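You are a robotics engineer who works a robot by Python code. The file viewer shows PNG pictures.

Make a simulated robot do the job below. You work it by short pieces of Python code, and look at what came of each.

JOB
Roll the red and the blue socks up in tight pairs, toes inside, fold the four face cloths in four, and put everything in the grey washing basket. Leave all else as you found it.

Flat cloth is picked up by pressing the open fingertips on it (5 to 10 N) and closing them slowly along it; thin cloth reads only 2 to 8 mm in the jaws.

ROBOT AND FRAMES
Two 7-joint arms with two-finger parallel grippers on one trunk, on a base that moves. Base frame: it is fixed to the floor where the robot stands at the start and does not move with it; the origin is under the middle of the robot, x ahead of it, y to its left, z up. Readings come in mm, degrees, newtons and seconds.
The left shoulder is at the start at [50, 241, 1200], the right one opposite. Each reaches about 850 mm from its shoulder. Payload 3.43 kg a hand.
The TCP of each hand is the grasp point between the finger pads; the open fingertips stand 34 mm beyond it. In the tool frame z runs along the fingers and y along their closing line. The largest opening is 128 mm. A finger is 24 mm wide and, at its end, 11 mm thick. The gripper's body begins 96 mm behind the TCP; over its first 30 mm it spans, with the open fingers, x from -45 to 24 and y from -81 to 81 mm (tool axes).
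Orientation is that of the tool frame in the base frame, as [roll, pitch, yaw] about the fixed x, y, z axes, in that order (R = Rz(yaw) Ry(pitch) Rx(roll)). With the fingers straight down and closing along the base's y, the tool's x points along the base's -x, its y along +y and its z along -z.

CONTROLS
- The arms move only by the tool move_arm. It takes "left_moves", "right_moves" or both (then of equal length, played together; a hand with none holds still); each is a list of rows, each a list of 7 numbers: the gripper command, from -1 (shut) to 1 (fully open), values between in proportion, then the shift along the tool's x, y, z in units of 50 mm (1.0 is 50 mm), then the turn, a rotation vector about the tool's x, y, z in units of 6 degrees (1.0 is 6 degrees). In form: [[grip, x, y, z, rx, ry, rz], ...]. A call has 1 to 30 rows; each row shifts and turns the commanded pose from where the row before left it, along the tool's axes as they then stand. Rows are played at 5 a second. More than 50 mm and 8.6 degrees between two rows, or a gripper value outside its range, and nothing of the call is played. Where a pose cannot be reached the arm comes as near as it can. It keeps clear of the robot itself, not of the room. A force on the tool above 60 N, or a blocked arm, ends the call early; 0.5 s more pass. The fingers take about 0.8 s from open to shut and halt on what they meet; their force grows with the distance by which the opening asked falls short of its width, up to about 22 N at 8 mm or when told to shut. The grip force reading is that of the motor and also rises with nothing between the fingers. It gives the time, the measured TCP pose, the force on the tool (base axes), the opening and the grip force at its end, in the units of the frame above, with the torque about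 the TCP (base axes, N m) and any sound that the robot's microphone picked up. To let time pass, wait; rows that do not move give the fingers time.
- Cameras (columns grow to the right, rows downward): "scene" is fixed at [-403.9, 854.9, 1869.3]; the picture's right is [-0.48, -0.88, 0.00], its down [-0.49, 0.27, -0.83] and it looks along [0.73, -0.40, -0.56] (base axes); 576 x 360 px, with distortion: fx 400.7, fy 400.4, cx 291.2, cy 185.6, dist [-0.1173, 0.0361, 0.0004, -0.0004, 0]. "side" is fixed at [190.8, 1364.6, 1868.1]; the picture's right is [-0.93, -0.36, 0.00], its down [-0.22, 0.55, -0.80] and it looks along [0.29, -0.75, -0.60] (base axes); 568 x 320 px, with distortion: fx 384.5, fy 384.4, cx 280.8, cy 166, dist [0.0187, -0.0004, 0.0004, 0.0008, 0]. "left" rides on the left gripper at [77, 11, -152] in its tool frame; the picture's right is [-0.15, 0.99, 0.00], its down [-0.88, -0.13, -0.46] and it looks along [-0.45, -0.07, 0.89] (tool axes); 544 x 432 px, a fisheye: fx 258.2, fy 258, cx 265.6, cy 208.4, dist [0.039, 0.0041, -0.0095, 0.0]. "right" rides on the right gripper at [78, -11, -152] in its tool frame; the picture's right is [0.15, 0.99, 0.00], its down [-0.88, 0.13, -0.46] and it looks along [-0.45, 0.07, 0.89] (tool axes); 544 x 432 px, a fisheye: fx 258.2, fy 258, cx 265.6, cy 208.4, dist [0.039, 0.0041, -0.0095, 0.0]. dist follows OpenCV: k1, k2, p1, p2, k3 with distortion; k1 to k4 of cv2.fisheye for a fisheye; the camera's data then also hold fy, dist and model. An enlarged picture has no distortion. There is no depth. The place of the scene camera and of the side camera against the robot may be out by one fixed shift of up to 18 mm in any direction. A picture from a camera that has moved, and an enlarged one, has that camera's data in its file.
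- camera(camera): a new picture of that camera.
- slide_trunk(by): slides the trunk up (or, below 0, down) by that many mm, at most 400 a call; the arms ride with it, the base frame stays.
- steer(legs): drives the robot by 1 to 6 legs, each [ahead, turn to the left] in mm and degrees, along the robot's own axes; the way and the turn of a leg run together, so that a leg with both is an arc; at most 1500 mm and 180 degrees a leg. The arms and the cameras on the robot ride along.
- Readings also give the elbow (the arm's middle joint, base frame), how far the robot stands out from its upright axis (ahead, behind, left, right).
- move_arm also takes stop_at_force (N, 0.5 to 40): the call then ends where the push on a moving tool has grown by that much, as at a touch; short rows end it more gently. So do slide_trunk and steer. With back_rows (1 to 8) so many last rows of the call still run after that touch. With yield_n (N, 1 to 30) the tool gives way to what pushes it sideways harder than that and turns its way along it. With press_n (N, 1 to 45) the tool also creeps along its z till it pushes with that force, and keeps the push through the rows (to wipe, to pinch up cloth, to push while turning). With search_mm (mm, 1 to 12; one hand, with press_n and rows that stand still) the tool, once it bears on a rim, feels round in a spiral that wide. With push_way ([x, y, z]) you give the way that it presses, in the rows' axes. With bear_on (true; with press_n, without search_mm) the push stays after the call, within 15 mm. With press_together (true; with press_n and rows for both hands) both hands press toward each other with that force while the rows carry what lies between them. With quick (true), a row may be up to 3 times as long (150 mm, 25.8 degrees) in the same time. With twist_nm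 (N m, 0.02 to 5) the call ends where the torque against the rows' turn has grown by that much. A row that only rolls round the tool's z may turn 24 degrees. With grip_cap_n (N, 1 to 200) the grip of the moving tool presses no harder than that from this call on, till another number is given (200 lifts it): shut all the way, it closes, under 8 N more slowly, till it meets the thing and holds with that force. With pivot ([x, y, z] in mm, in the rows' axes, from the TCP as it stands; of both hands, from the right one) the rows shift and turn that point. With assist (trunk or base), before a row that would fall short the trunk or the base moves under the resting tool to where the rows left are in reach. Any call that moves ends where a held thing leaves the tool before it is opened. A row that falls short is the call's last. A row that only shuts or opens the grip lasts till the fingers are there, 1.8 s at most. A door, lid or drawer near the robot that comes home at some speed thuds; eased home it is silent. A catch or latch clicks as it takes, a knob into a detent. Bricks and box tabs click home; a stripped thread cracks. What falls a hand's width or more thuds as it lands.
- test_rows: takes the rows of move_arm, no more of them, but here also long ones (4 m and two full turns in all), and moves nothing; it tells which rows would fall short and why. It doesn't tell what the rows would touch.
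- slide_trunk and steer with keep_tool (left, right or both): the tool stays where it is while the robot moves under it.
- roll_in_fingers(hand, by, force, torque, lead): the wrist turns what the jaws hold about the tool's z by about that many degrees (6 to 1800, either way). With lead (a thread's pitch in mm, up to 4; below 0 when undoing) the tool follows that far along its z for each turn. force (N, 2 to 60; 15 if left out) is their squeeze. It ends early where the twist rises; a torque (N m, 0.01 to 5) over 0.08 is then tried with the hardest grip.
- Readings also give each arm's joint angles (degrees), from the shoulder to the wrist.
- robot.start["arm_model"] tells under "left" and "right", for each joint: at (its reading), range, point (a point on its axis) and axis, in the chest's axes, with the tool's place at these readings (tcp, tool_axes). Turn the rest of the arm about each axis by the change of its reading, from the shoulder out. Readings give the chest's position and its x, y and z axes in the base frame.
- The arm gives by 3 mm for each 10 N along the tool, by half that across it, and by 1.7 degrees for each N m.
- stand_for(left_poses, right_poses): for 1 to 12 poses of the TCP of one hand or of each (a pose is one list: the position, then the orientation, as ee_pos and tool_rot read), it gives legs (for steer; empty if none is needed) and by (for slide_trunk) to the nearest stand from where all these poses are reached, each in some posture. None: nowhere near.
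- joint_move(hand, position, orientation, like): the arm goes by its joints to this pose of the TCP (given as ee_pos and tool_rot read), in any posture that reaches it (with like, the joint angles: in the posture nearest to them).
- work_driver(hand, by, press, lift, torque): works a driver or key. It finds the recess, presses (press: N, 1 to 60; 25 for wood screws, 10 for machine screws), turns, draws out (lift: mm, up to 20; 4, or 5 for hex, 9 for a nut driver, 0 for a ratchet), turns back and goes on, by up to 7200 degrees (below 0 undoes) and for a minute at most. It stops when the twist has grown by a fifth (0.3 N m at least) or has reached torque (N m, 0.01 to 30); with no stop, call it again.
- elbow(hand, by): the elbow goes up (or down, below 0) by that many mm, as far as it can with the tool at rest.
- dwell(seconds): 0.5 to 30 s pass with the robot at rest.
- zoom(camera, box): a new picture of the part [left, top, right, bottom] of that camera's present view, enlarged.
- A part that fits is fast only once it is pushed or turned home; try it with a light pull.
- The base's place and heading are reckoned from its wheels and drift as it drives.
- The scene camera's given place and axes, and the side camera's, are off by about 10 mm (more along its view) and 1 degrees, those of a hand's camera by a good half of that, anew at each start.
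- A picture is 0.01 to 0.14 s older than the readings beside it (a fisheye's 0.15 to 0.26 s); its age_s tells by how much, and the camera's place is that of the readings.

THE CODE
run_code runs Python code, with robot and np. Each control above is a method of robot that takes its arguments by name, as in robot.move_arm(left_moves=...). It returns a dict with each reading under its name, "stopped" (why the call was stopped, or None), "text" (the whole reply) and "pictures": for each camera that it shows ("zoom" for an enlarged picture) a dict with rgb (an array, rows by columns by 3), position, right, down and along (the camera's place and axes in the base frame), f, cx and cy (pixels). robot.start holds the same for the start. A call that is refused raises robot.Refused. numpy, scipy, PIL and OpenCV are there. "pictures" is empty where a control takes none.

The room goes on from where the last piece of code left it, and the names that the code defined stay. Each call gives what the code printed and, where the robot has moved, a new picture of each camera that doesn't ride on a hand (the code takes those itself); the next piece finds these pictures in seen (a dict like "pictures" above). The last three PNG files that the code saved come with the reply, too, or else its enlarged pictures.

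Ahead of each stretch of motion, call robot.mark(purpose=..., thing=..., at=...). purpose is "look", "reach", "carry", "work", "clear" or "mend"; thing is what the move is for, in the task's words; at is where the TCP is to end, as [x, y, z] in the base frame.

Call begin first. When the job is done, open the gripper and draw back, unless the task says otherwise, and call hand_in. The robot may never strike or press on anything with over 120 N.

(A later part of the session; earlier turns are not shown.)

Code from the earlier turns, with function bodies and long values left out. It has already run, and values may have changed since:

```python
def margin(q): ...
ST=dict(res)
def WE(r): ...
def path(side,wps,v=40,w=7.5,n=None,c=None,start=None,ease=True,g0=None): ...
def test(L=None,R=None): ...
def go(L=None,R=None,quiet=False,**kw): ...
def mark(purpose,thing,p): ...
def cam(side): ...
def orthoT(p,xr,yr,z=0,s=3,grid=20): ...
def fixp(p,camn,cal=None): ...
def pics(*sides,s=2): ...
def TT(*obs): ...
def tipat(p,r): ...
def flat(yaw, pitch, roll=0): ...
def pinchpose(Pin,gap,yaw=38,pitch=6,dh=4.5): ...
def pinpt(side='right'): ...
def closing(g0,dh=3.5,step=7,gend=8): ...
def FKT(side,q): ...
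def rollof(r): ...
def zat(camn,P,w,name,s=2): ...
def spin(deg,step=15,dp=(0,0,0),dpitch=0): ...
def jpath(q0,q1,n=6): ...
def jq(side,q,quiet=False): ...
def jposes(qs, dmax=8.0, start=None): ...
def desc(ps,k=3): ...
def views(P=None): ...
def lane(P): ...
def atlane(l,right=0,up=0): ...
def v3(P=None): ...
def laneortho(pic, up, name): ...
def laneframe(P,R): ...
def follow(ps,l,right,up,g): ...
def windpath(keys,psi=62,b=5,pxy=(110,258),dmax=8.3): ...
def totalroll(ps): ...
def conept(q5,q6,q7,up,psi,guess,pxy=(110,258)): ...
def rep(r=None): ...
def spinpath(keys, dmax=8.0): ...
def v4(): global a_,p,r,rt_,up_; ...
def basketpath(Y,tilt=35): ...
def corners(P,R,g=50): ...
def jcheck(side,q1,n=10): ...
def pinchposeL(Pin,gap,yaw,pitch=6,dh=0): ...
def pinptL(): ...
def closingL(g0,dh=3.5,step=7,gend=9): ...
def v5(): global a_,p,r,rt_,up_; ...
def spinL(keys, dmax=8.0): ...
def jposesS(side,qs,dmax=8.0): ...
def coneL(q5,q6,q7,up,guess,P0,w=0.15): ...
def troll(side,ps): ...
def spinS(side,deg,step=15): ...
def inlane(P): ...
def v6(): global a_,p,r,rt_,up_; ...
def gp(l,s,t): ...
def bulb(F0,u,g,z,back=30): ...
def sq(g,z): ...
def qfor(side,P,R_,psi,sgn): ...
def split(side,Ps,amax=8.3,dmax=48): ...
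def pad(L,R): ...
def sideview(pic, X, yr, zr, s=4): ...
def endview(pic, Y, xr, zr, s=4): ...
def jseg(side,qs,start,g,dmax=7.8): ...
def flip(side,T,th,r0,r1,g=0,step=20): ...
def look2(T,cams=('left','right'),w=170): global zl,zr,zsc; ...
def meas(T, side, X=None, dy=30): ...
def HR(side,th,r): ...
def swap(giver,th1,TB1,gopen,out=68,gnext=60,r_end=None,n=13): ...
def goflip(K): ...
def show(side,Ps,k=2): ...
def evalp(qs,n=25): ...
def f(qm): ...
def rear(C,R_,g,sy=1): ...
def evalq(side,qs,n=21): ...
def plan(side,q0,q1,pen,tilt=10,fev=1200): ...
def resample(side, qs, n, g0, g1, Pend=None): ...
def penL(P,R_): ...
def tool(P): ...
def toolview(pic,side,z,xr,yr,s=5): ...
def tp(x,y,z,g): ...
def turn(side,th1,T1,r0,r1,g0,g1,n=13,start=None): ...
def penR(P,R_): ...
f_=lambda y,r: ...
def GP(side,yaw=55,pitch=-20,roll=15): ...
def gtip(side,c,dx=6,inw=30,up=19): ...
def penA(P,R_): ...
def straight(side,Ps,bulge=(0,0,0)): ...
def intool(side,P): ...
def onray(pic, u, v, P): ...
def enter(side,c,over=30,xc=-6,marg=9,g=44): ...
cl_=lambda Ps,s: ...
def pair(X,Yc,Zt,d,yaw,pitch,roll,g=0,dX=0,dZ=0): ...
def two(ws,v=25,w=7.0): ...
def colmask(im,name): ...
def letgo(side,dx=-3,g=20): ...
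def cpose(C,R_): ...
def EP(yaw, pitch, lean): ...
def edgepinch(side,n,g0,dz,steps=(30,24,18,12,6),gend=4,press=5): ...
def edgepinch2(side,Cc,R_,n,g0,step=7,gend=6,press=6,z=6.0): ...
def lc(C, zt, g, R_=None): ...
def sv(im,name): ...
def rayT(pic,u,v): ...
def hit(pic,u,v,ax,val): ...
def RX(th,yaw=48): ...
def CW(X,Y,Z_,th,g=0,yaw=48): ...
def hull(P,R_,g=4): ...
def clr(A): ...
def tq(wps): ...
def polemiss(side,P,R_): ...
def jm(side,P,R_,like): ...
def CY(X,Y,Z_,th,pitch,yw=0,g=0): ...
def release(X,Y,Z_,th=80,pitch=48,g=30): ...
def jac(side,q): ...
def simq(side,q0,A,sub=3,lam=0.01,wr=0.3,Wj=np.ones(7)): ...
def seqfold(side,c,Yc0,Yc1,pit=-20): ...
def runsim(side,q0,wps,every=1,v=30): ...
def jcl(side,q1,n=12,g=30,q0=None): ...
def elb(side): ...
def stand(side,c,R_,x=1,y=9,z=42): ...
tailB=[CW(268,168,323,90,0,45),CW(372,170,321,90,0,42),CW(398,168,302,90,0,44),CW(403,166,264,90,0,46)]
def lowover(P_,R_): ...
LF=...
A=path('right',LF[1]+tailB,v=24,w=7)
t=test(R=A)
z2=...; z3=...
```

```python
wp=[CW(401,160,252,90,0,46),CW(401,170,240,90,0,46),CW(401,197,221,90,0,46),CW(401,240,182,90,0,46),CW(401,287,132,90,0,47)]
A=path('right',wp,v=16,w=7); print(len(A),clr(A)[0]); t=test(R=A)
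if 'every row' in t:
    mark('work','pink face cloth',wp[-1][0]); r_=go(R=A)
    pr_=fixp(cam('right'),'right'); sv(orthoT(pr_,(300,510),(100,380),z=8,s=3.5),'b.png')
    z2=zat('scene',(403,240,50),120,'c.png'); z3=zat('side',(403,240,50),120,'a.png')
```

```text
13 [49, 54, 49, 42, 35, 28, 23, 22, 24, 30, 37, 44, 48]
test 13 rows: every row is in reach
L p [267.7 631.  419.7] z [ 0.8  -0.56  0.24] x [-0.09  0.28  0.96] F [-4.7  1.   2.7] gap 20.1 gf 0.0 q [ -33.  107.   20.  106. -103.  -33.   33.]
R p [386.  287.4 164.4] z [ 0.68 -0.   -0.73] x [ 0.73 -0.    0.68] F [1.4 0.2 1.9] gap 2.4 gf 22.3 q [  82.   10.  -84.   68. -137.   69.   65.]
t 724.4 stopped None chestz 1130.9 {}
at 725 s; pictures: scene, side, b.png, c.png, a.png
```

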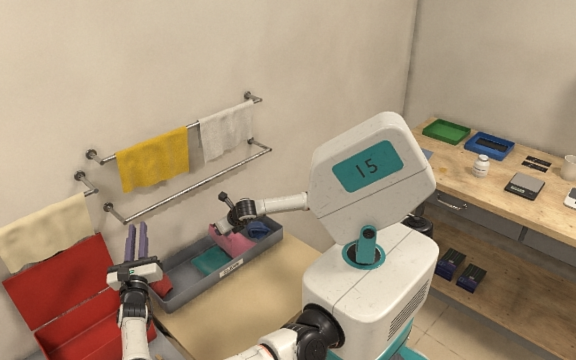

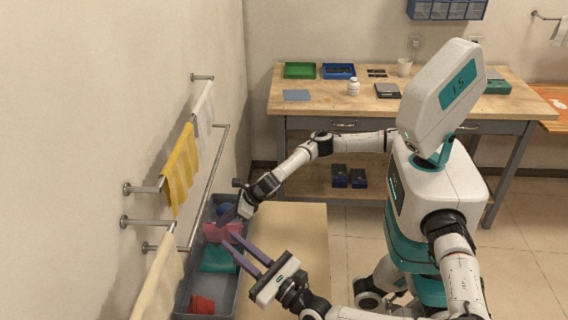

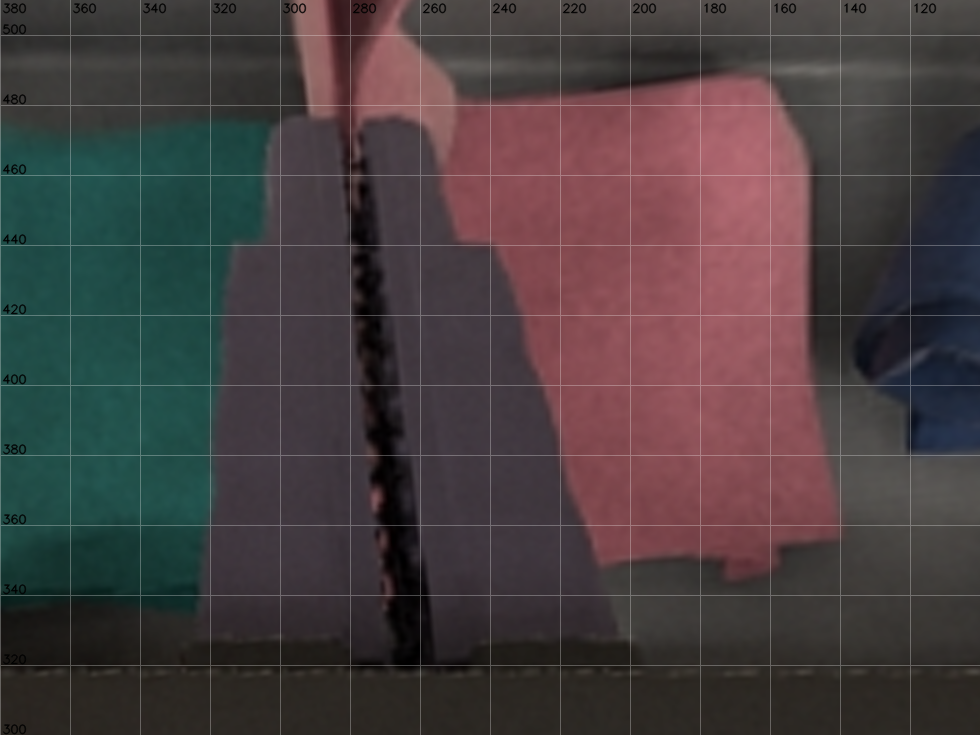

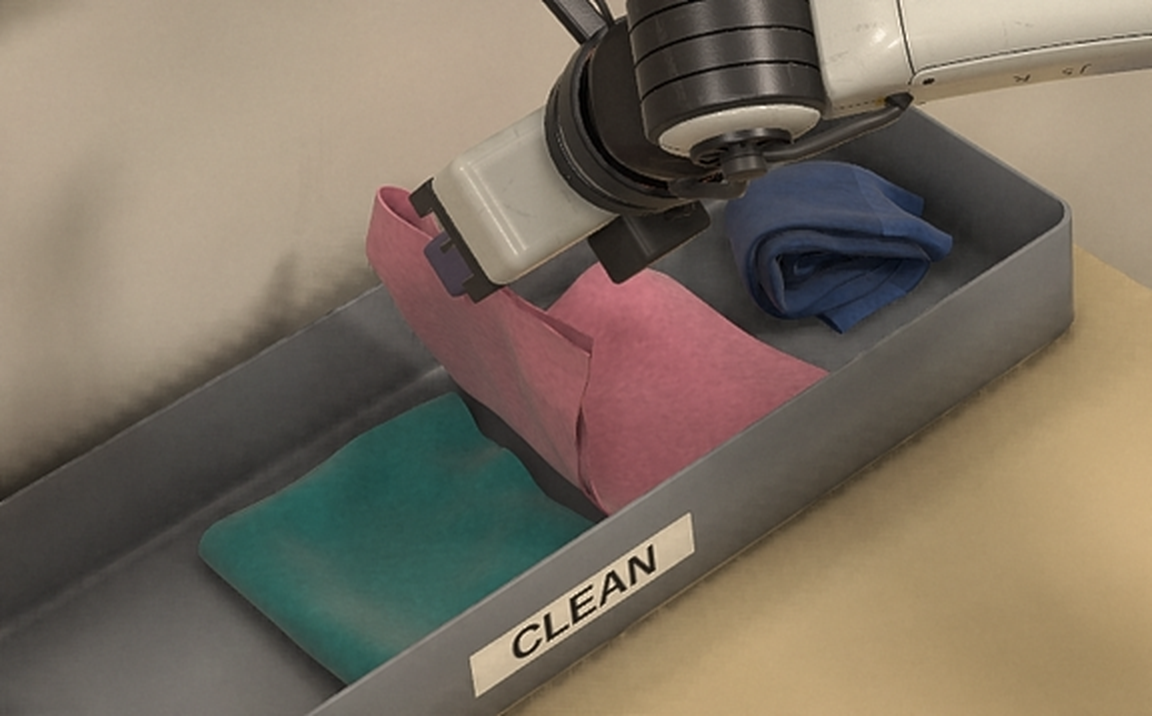

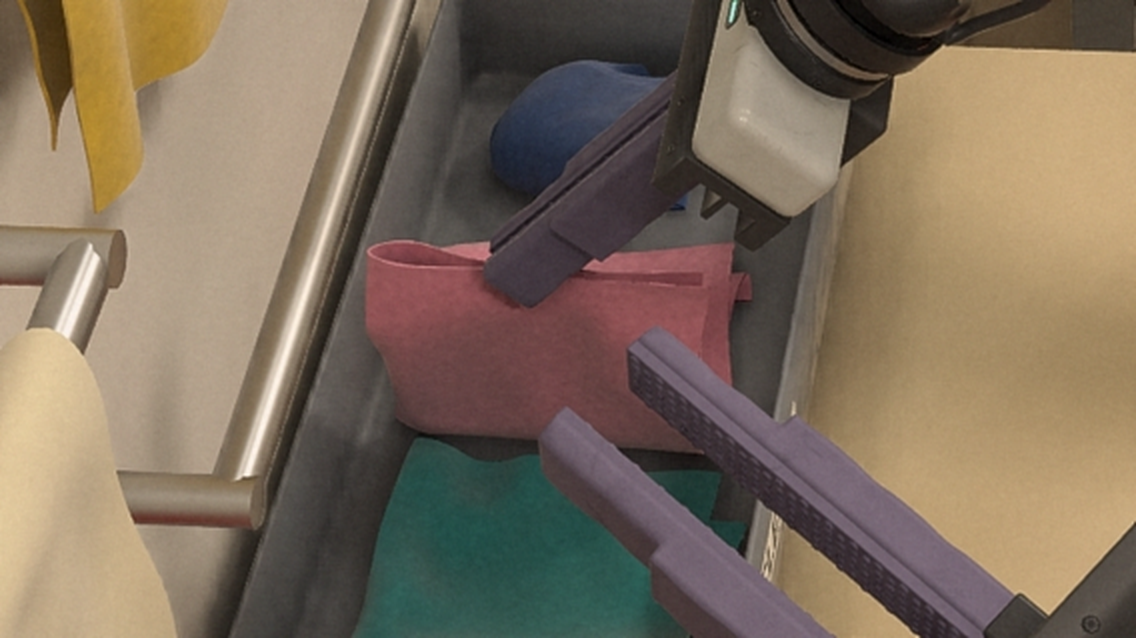

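```python
wp=[CW(399,310,146,89,0,47),CW(398,332,148,88,0,47)]
A=path('right',wp,v=11,w=7); print(len(A),clr(A)[0]); t=test(R=A)
if 'every row' in t:
    mark('work','pink face cloth',wp[-1][0]); r_=go(R=A)
    pr_=fixp(cam('right'),'right'); sv(orthoT(pr_,(300,510),(100,380),z=8,s=3.5),'b.png')
    z2=zat('scene',(403,240,50),120,'c.png'); z3=zat('side',(403,240,50),120,'a.png')
```

```text
6 [47, 42, 40, 39, 39, 39]
test 6 rows: every row is in reach
L p [267.7 630.9 419.8] z [ 0.8  -0.56  0.24] x [-0.09  0.28  0.96] F [-4.8  0.9  2.6] gap 20.1 gf 0.1 q [ -33.  107.   20.  106. -103.  -33.   33.]
R p [383.5 330.8 181.6] z [ 0.68  0.02 -0.73] x [ 0.73 -0.02  0.68] F [ 2.6 -0.8 -2. ] gap 2.4 gf 21.7 q [  84.    3.  -83.   62. -136.   70.   65.]
t 726.2 stopped None chestz 1130.9 {}
at 726 s; pictures: scene, side, b.png, c.png, a.png
```

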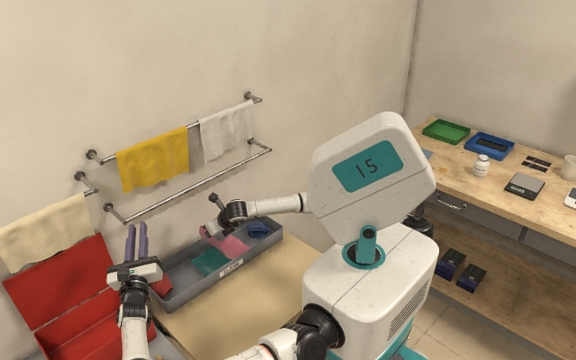

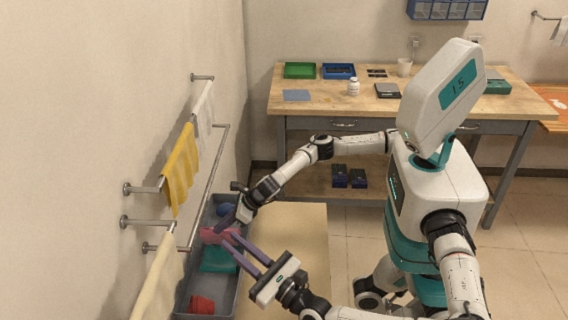

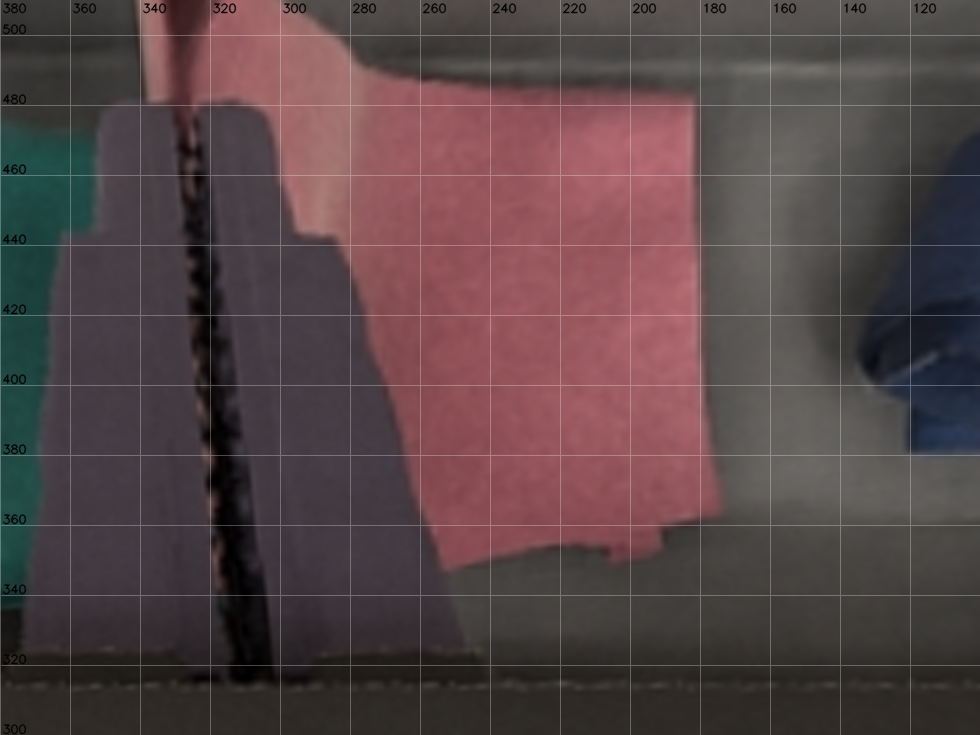

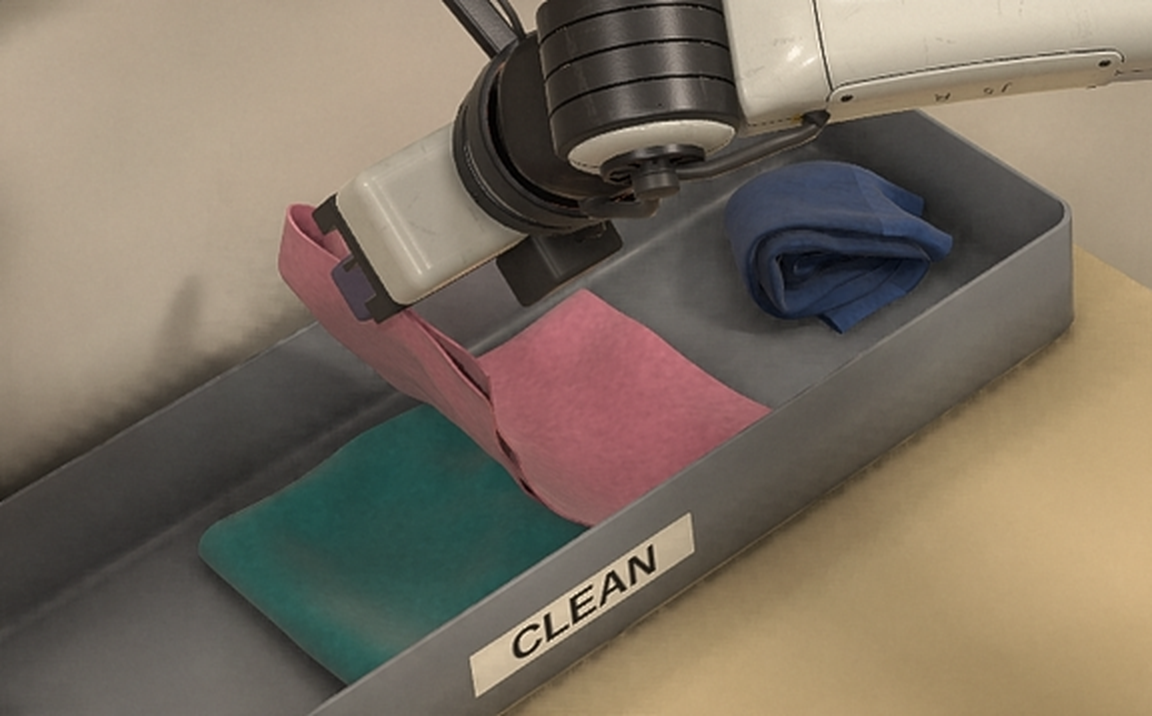

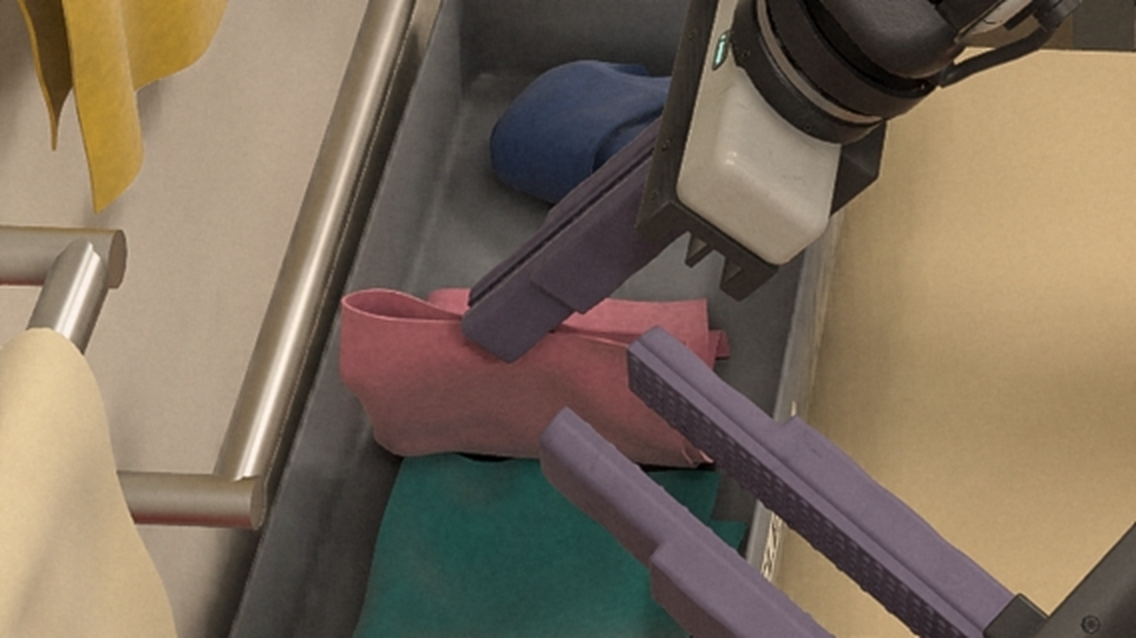

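```python
zr=zat('right',(355,195,8),45,'a.png'); z3=zat('side',(355,195,8),40,'b.png')
```

```text
at 726 s; pictures: a.png, b.png
```

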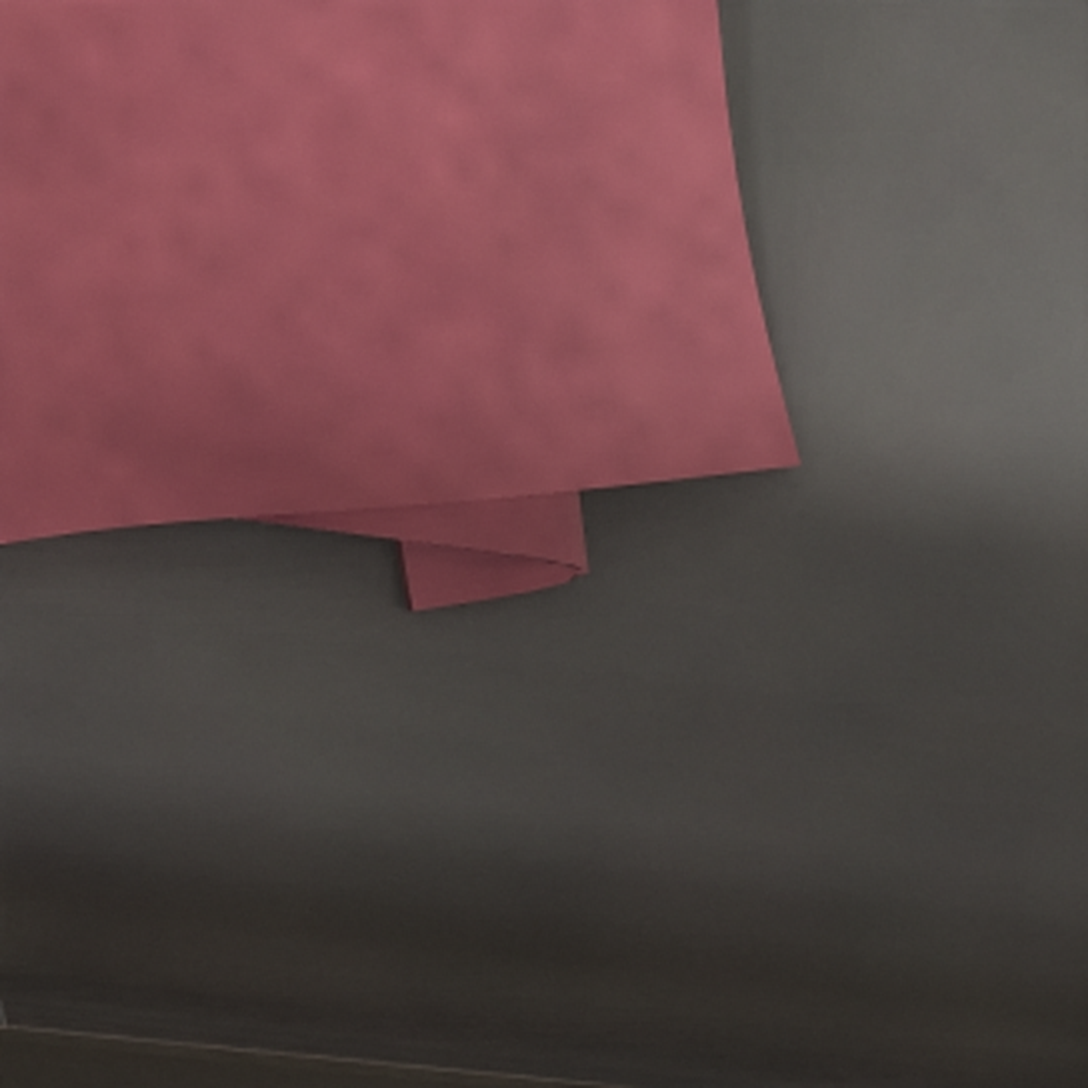

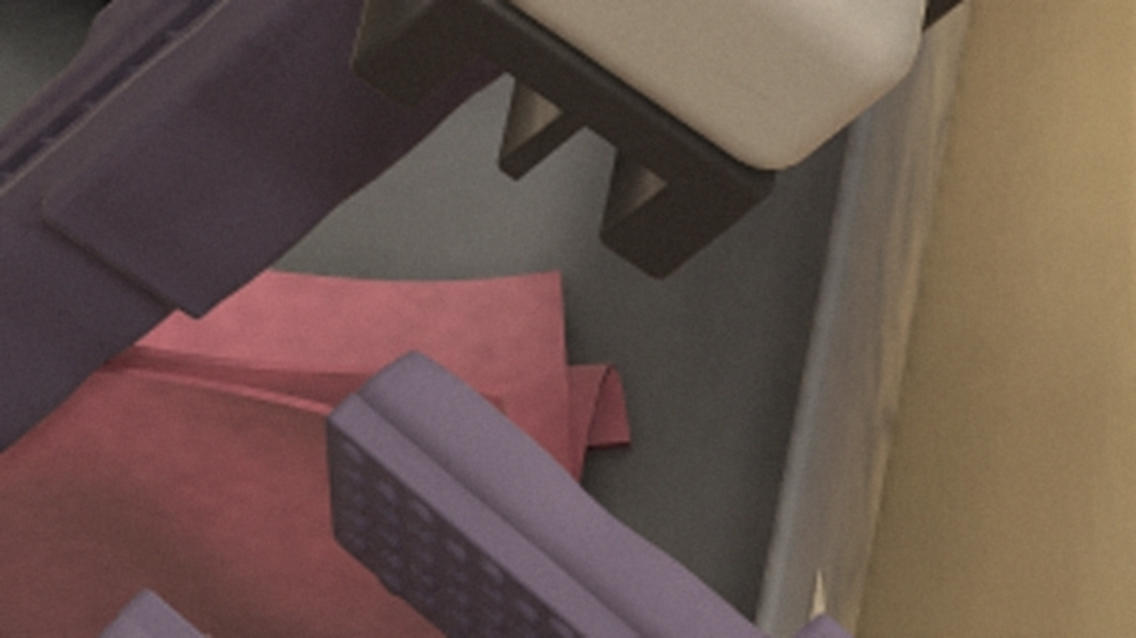

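```python
wp=[CW(399,268,208,90,0,46),CW(400,205,254,90,0,46),CW(400,158,260,90,0,46)]
A=path('right',wp,v=20,w=7); print(len(A),clr(A)[0]); t=test(R=A)
if 'every row' in t:
    mark('mend','pink face cloth',wp[-1][0]); r_=go(R=A)
    z2=zat('scene',(400,170,60),80,'c.png'); z3=zat('side',(400,170,60),80,'a.png')
```

```text
12 [34, 26, 23, 25, 31, 40, 51, 54, 52, 51, 51, 51]
test 12 rows: every row is in reach
L p [267.6 630.8 419.8] z [ 0.8  -0.56  0.24] x [-0.09  0.28  0.96] F [-4.7  1.3  2.6] gap 20.1 gf 0.0 q [ -33.  107.   20.  106. -103.  -33.   33.]
R p [385.7 156.6 291.9] z [ 0.7   0.01 -0.72] x [ 0.72 -0.    0.7 ] F [ 1.   0.6 -0.1] gap 2.4 gf 22.2 q [  91.   29.  -76.   80. -125.   76.   51.]
t 729.2 stopped None chestz 1130.9 {}
at 730 s; pictures: scene, side, c.png, a.png
```

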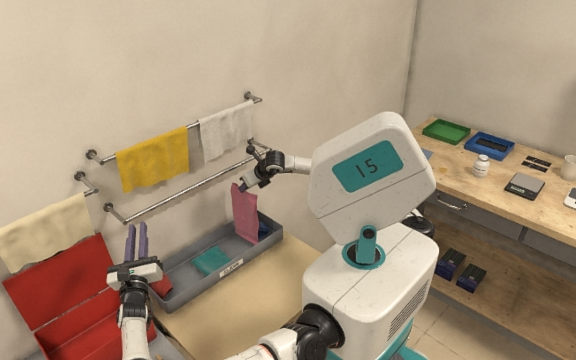

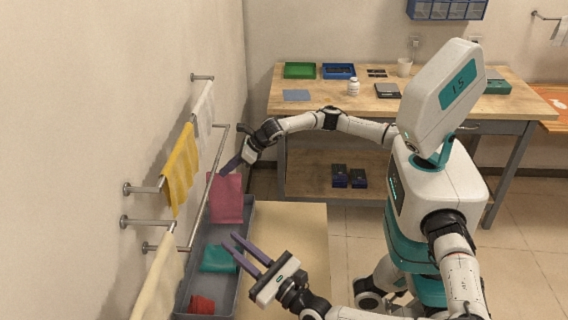

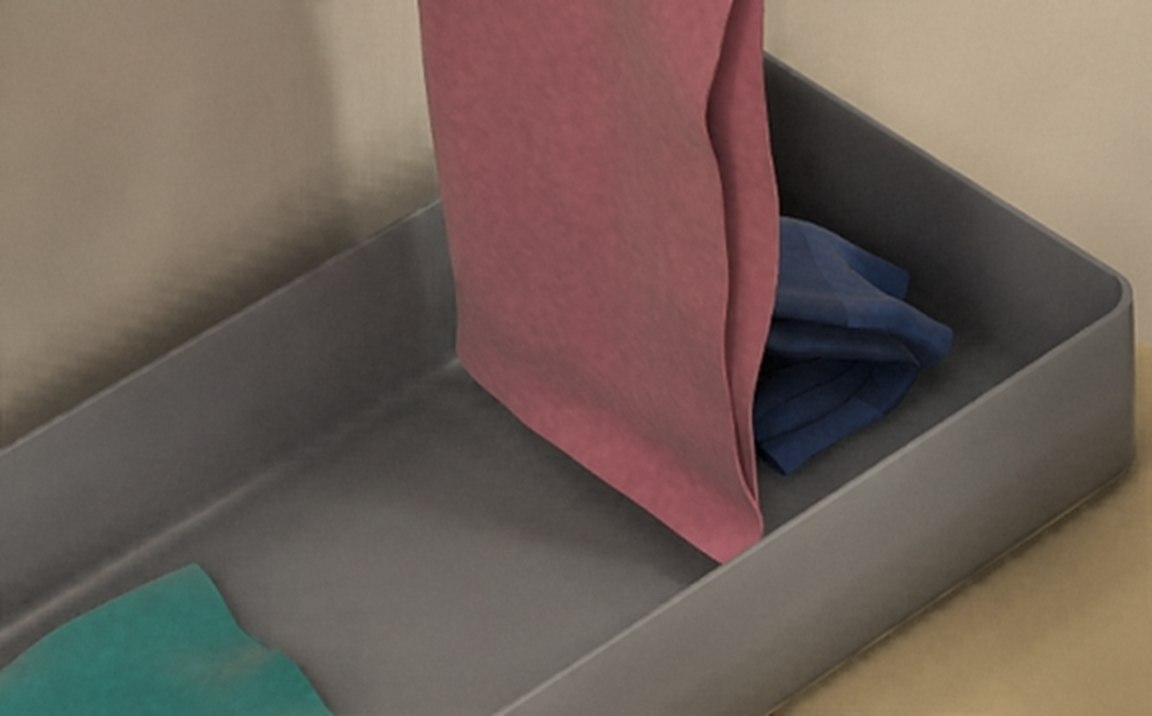

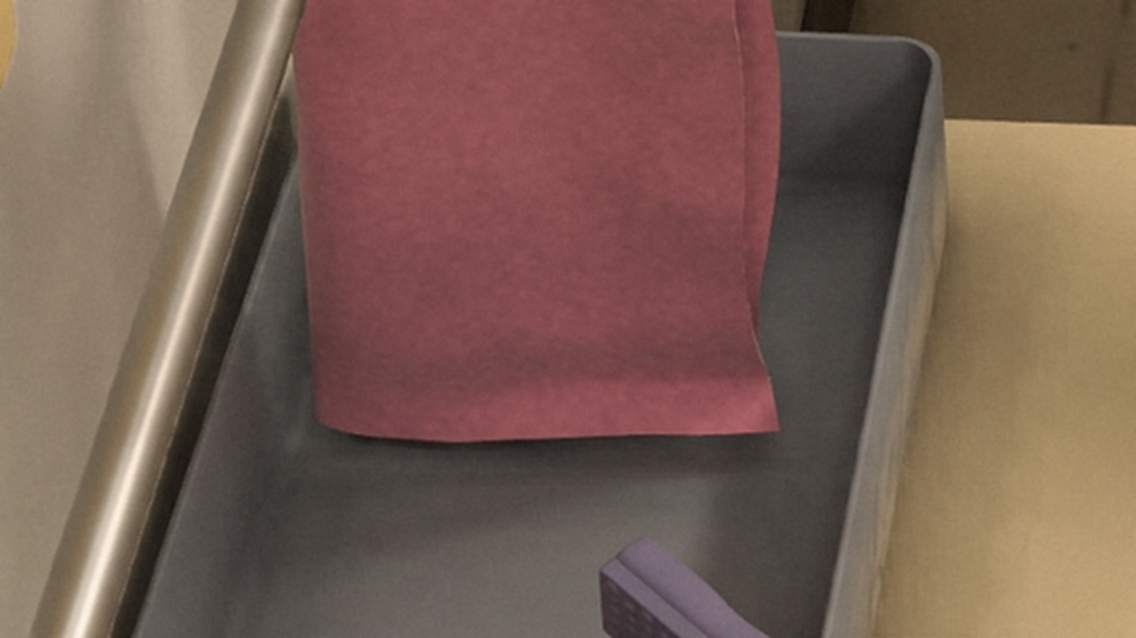

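```python
wp=[CW(400,205,272,90,0,46),CW(400,266,271,90,0,46)]
A=path('right',wp,v=17,w=7); print(len(A),clr(A)[0]); t=test(R=A)
if 'every row' in t:
    mark('mend','pink face cloth',wp[-1][0]); r_=go(R=A)
    z2=zat('scene',(400,260,60),90,'c.png'); z3=zat('side',(400,260,60),90,'a.png')
```

```text
8 [49, 46, 43, 43, 43, 43, 43, 43]
test 8 rows: every row is in reach
L p [267.7 631.1 419.7] z [ 0.8  -0.56  0.24] x [-0.09  0.28  0.96] F [-4.5  1.4  2.5] gap 20.1 gf 0.0 q [ -33.  107.   20.  106. -103.  -33.   33.]
R p [384.6 266.8 303.8] z [ 0.7   0.   -0.72] x [ 0.72 -0.    0.7 ] F [ 2.6 -0.5 -1.7] gap 2.4 gf 22.3 q [  94.   12.  -77.   69. -128.   79.   57.]
t 733.5 stopped None chestz 1130.9 {}
at 734 s; pictures: scene, side, c.png, a.png
```

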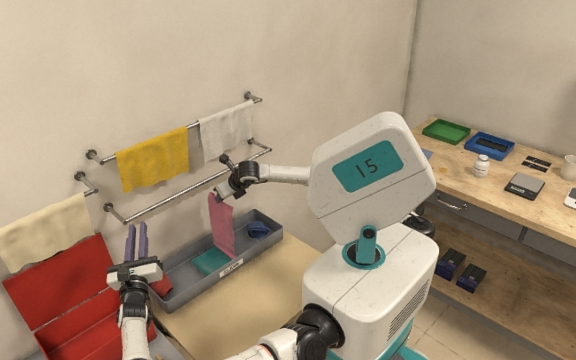

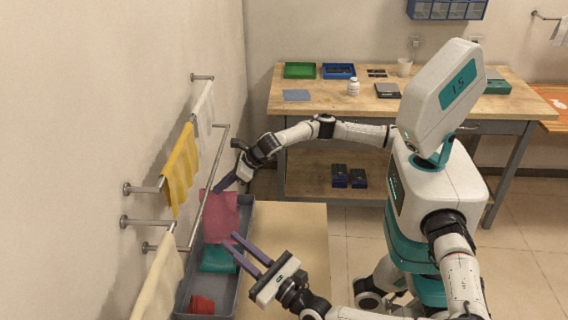

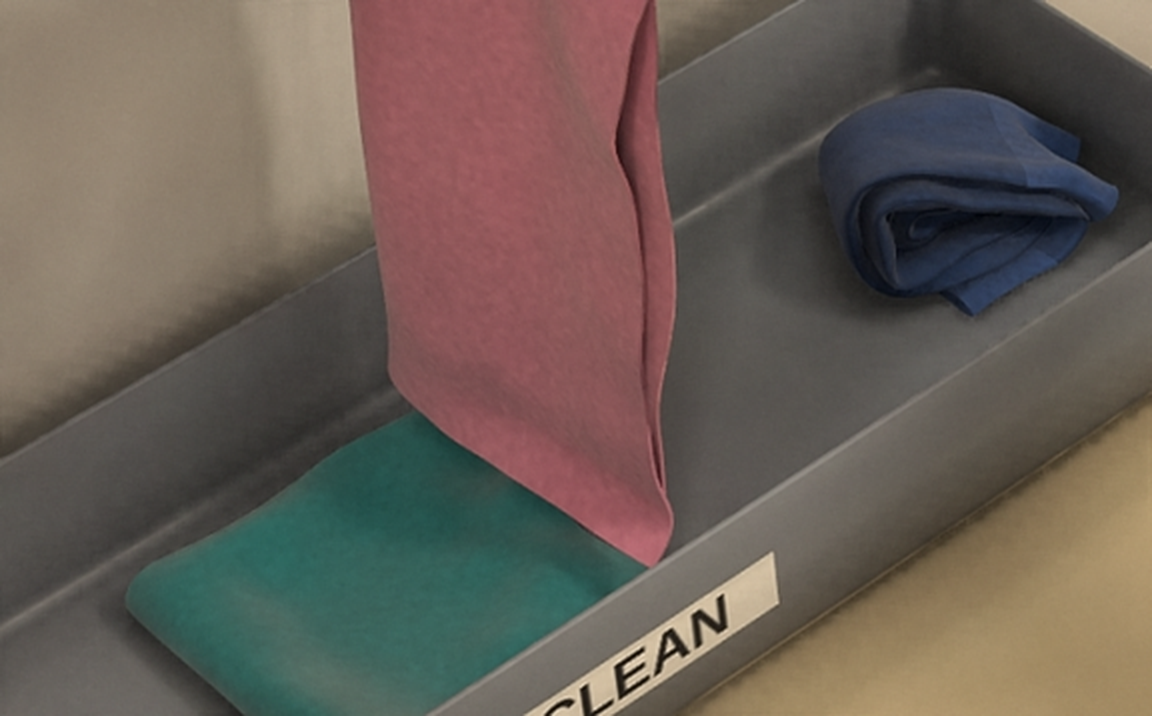

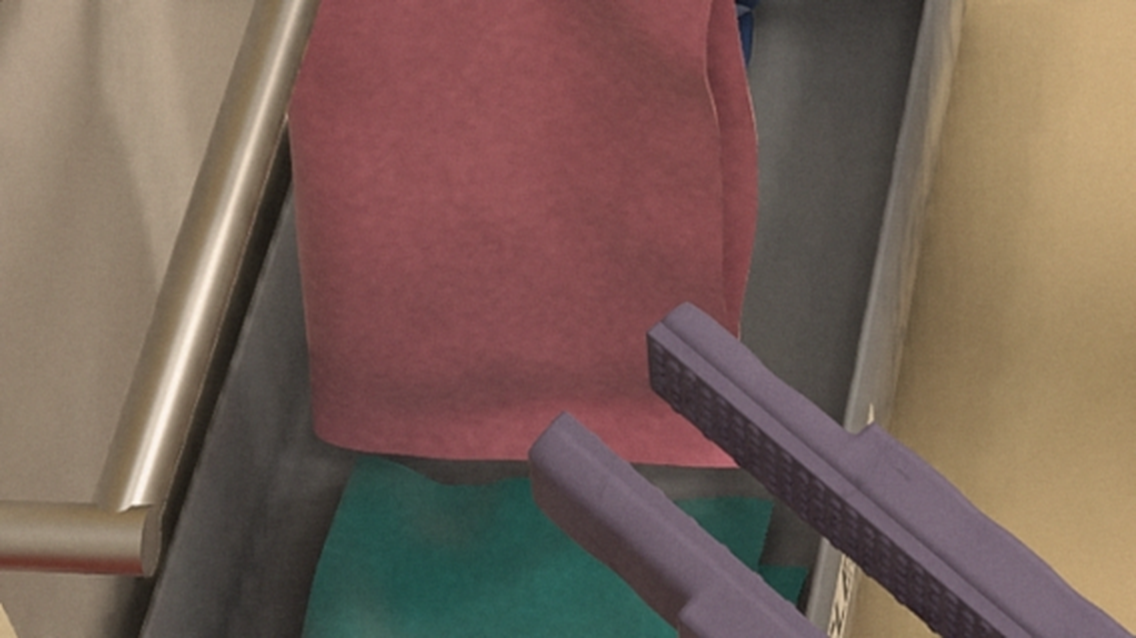

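```python
wp=[CW(397,254,255,90,0,46),CW(396,234,240,90,0,46),CW(396,207,219,90,0,47),CW(396,176,183,90,0,47),CW(396,152,138,91,0,48)]
A=path('right',wp,v=16,w=7); print(len(A),clr(A)[0]); t=test(R=A)
if 'every row' in t:
    mark('work','pink face cloth',wp[-1][0]); r_=go(R=A)
    pr_=fixp(cam('right'),'right'); sv(orthoT(pr_,(300,510),(100,380),z=8,s=3.5),'b.png')
    z2=zat('scene',(403,220,50),110,'c.png'); z3=zat('side',(403,220,50),110,'a.png')
```

```text
13 [49, 55, 58, 54, 46, 38, 31, 25, 23, 25, 32, 40, 44]
test 13 rows: every row is in reach
L p [267.7 630.9 419.7] z [ 0.8  -0.56  0.24] x [-0.09  0.28  0.96] F [-4.8  1.7  2.3] gap 20.1 gf 0.1 q [ -33.  107.   20.  106. -103.  -34.   33.]
R p [382.3 150.8 171. ] z [ 0.67 -0.02 -0.75] x [0.75 0.01 0.67] F [ 1.4 -1.   0.4] gap 2.4 gf 22.4 q [  81.   30.  -82.   81. -133.   67.   56.]
t 739.1 stopped None chestz 1132.7 {}
at 739 s; pictures: scene, side, b.png, c.png, a.png
```

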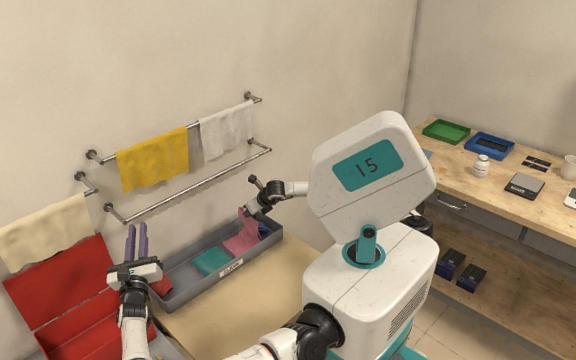

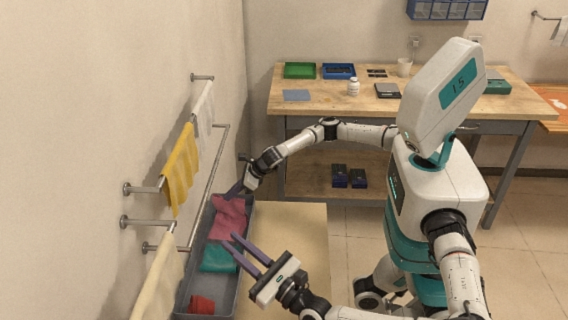

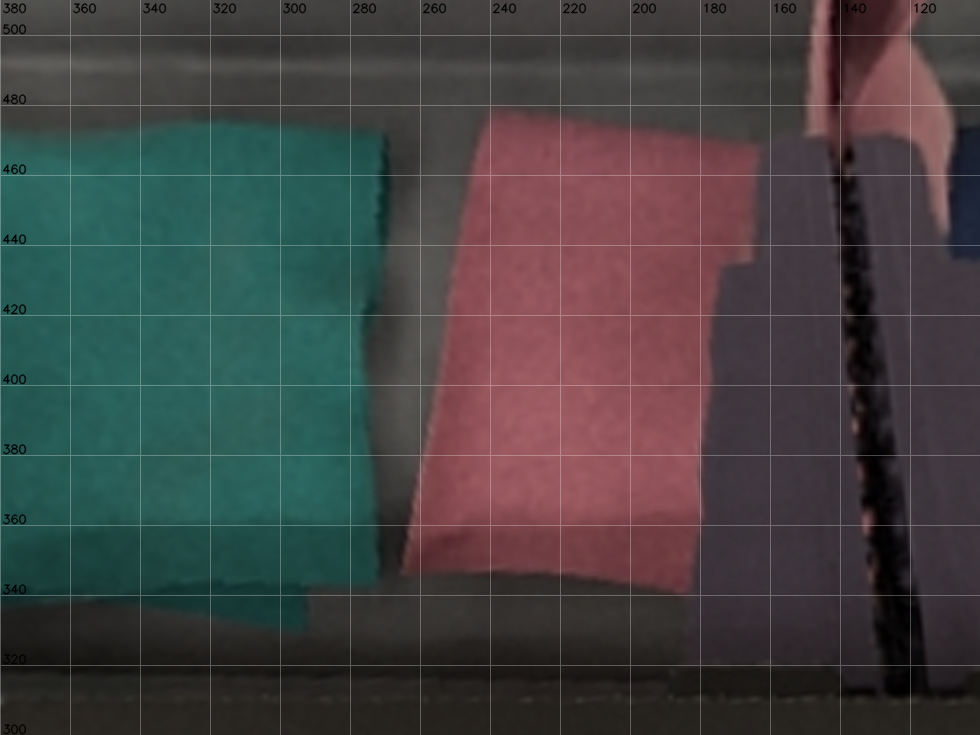

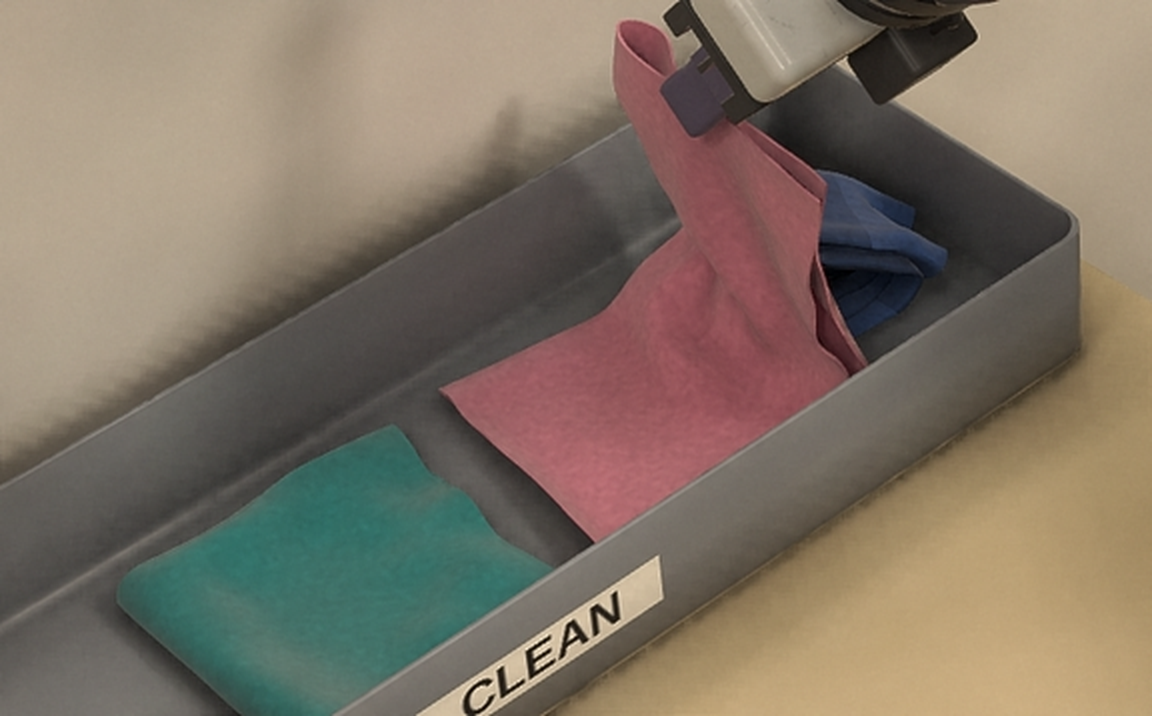

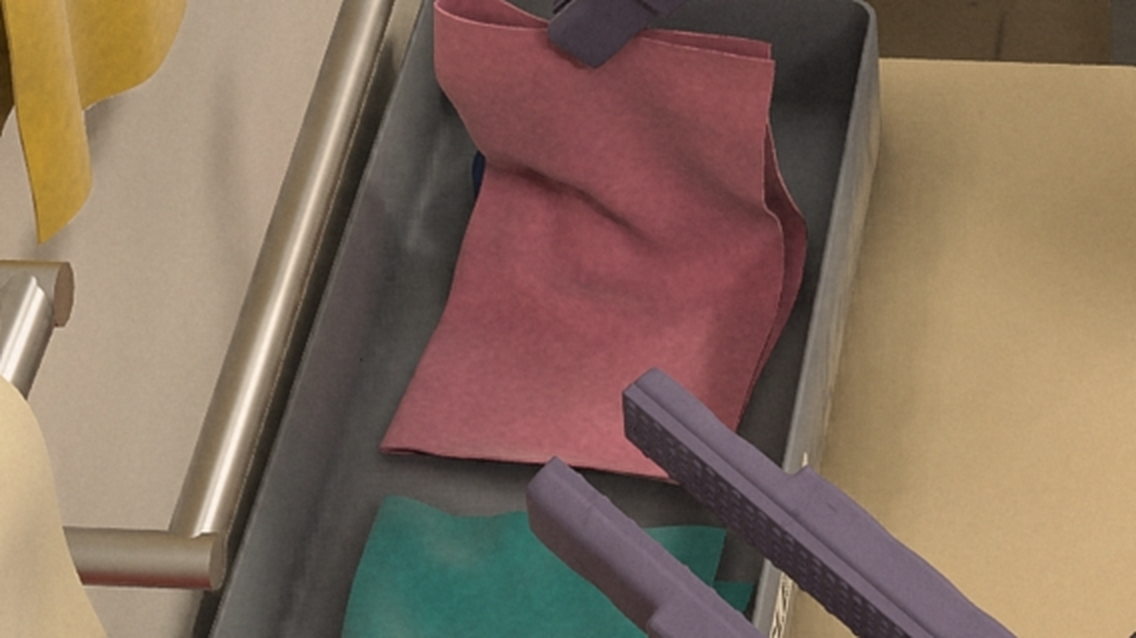

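```python
wp=[CY(399,178,118,92,48,-3),CY(404,209,86,94,48,-7),CY(407,222,58,96,48,-9)]
A=path('right',wp,v=16,w=7); print(len(A),clr(A)); t=test(R=A)
if 'every row' in t:
    mark('work','pink face cloth',wp[-1][0]); r_=go(R=A)
    pr_=fixp(cam('right'),'right'); sv(orthoT(pr_,(300,510),(80,360),z=10,s=3.5),'b.png')
    z2=zat('scene',(403,200,30),100,'c.png'); z3=zat('side',(403,200,30),100,'a.png')
```

```text
9 ([46, 50, 55, 59, 65, 73, 82, 92, 98], [102, 98, 93, 88, 83, 77, 70, 63, 59])
test 9 rows: every row is in reach
L p [267.6 630.9 419.8] z [ 0.8  -0.56  0.24] x [-0.09  0.28  0.96] F [-5.3  2.1  1.9] gap 20.1 gf 0.1 q [ -33.  107.   20.  106. -103.  -34.   33.]
R p [393.5 228.1  92. ] z [ 0.65 -0.18 -0.74] x [ 0.74 -0.05  0.67] F [1.5 0.1 2.1] gap 2.4 gf 21.7 q [  76.    9.  -87.   61. -144.   70.   68.]
t 741.6 stopped None chestz 1132.7 {}
at 742 s; pictures: scene, side, b.png, c.png, a.png
```

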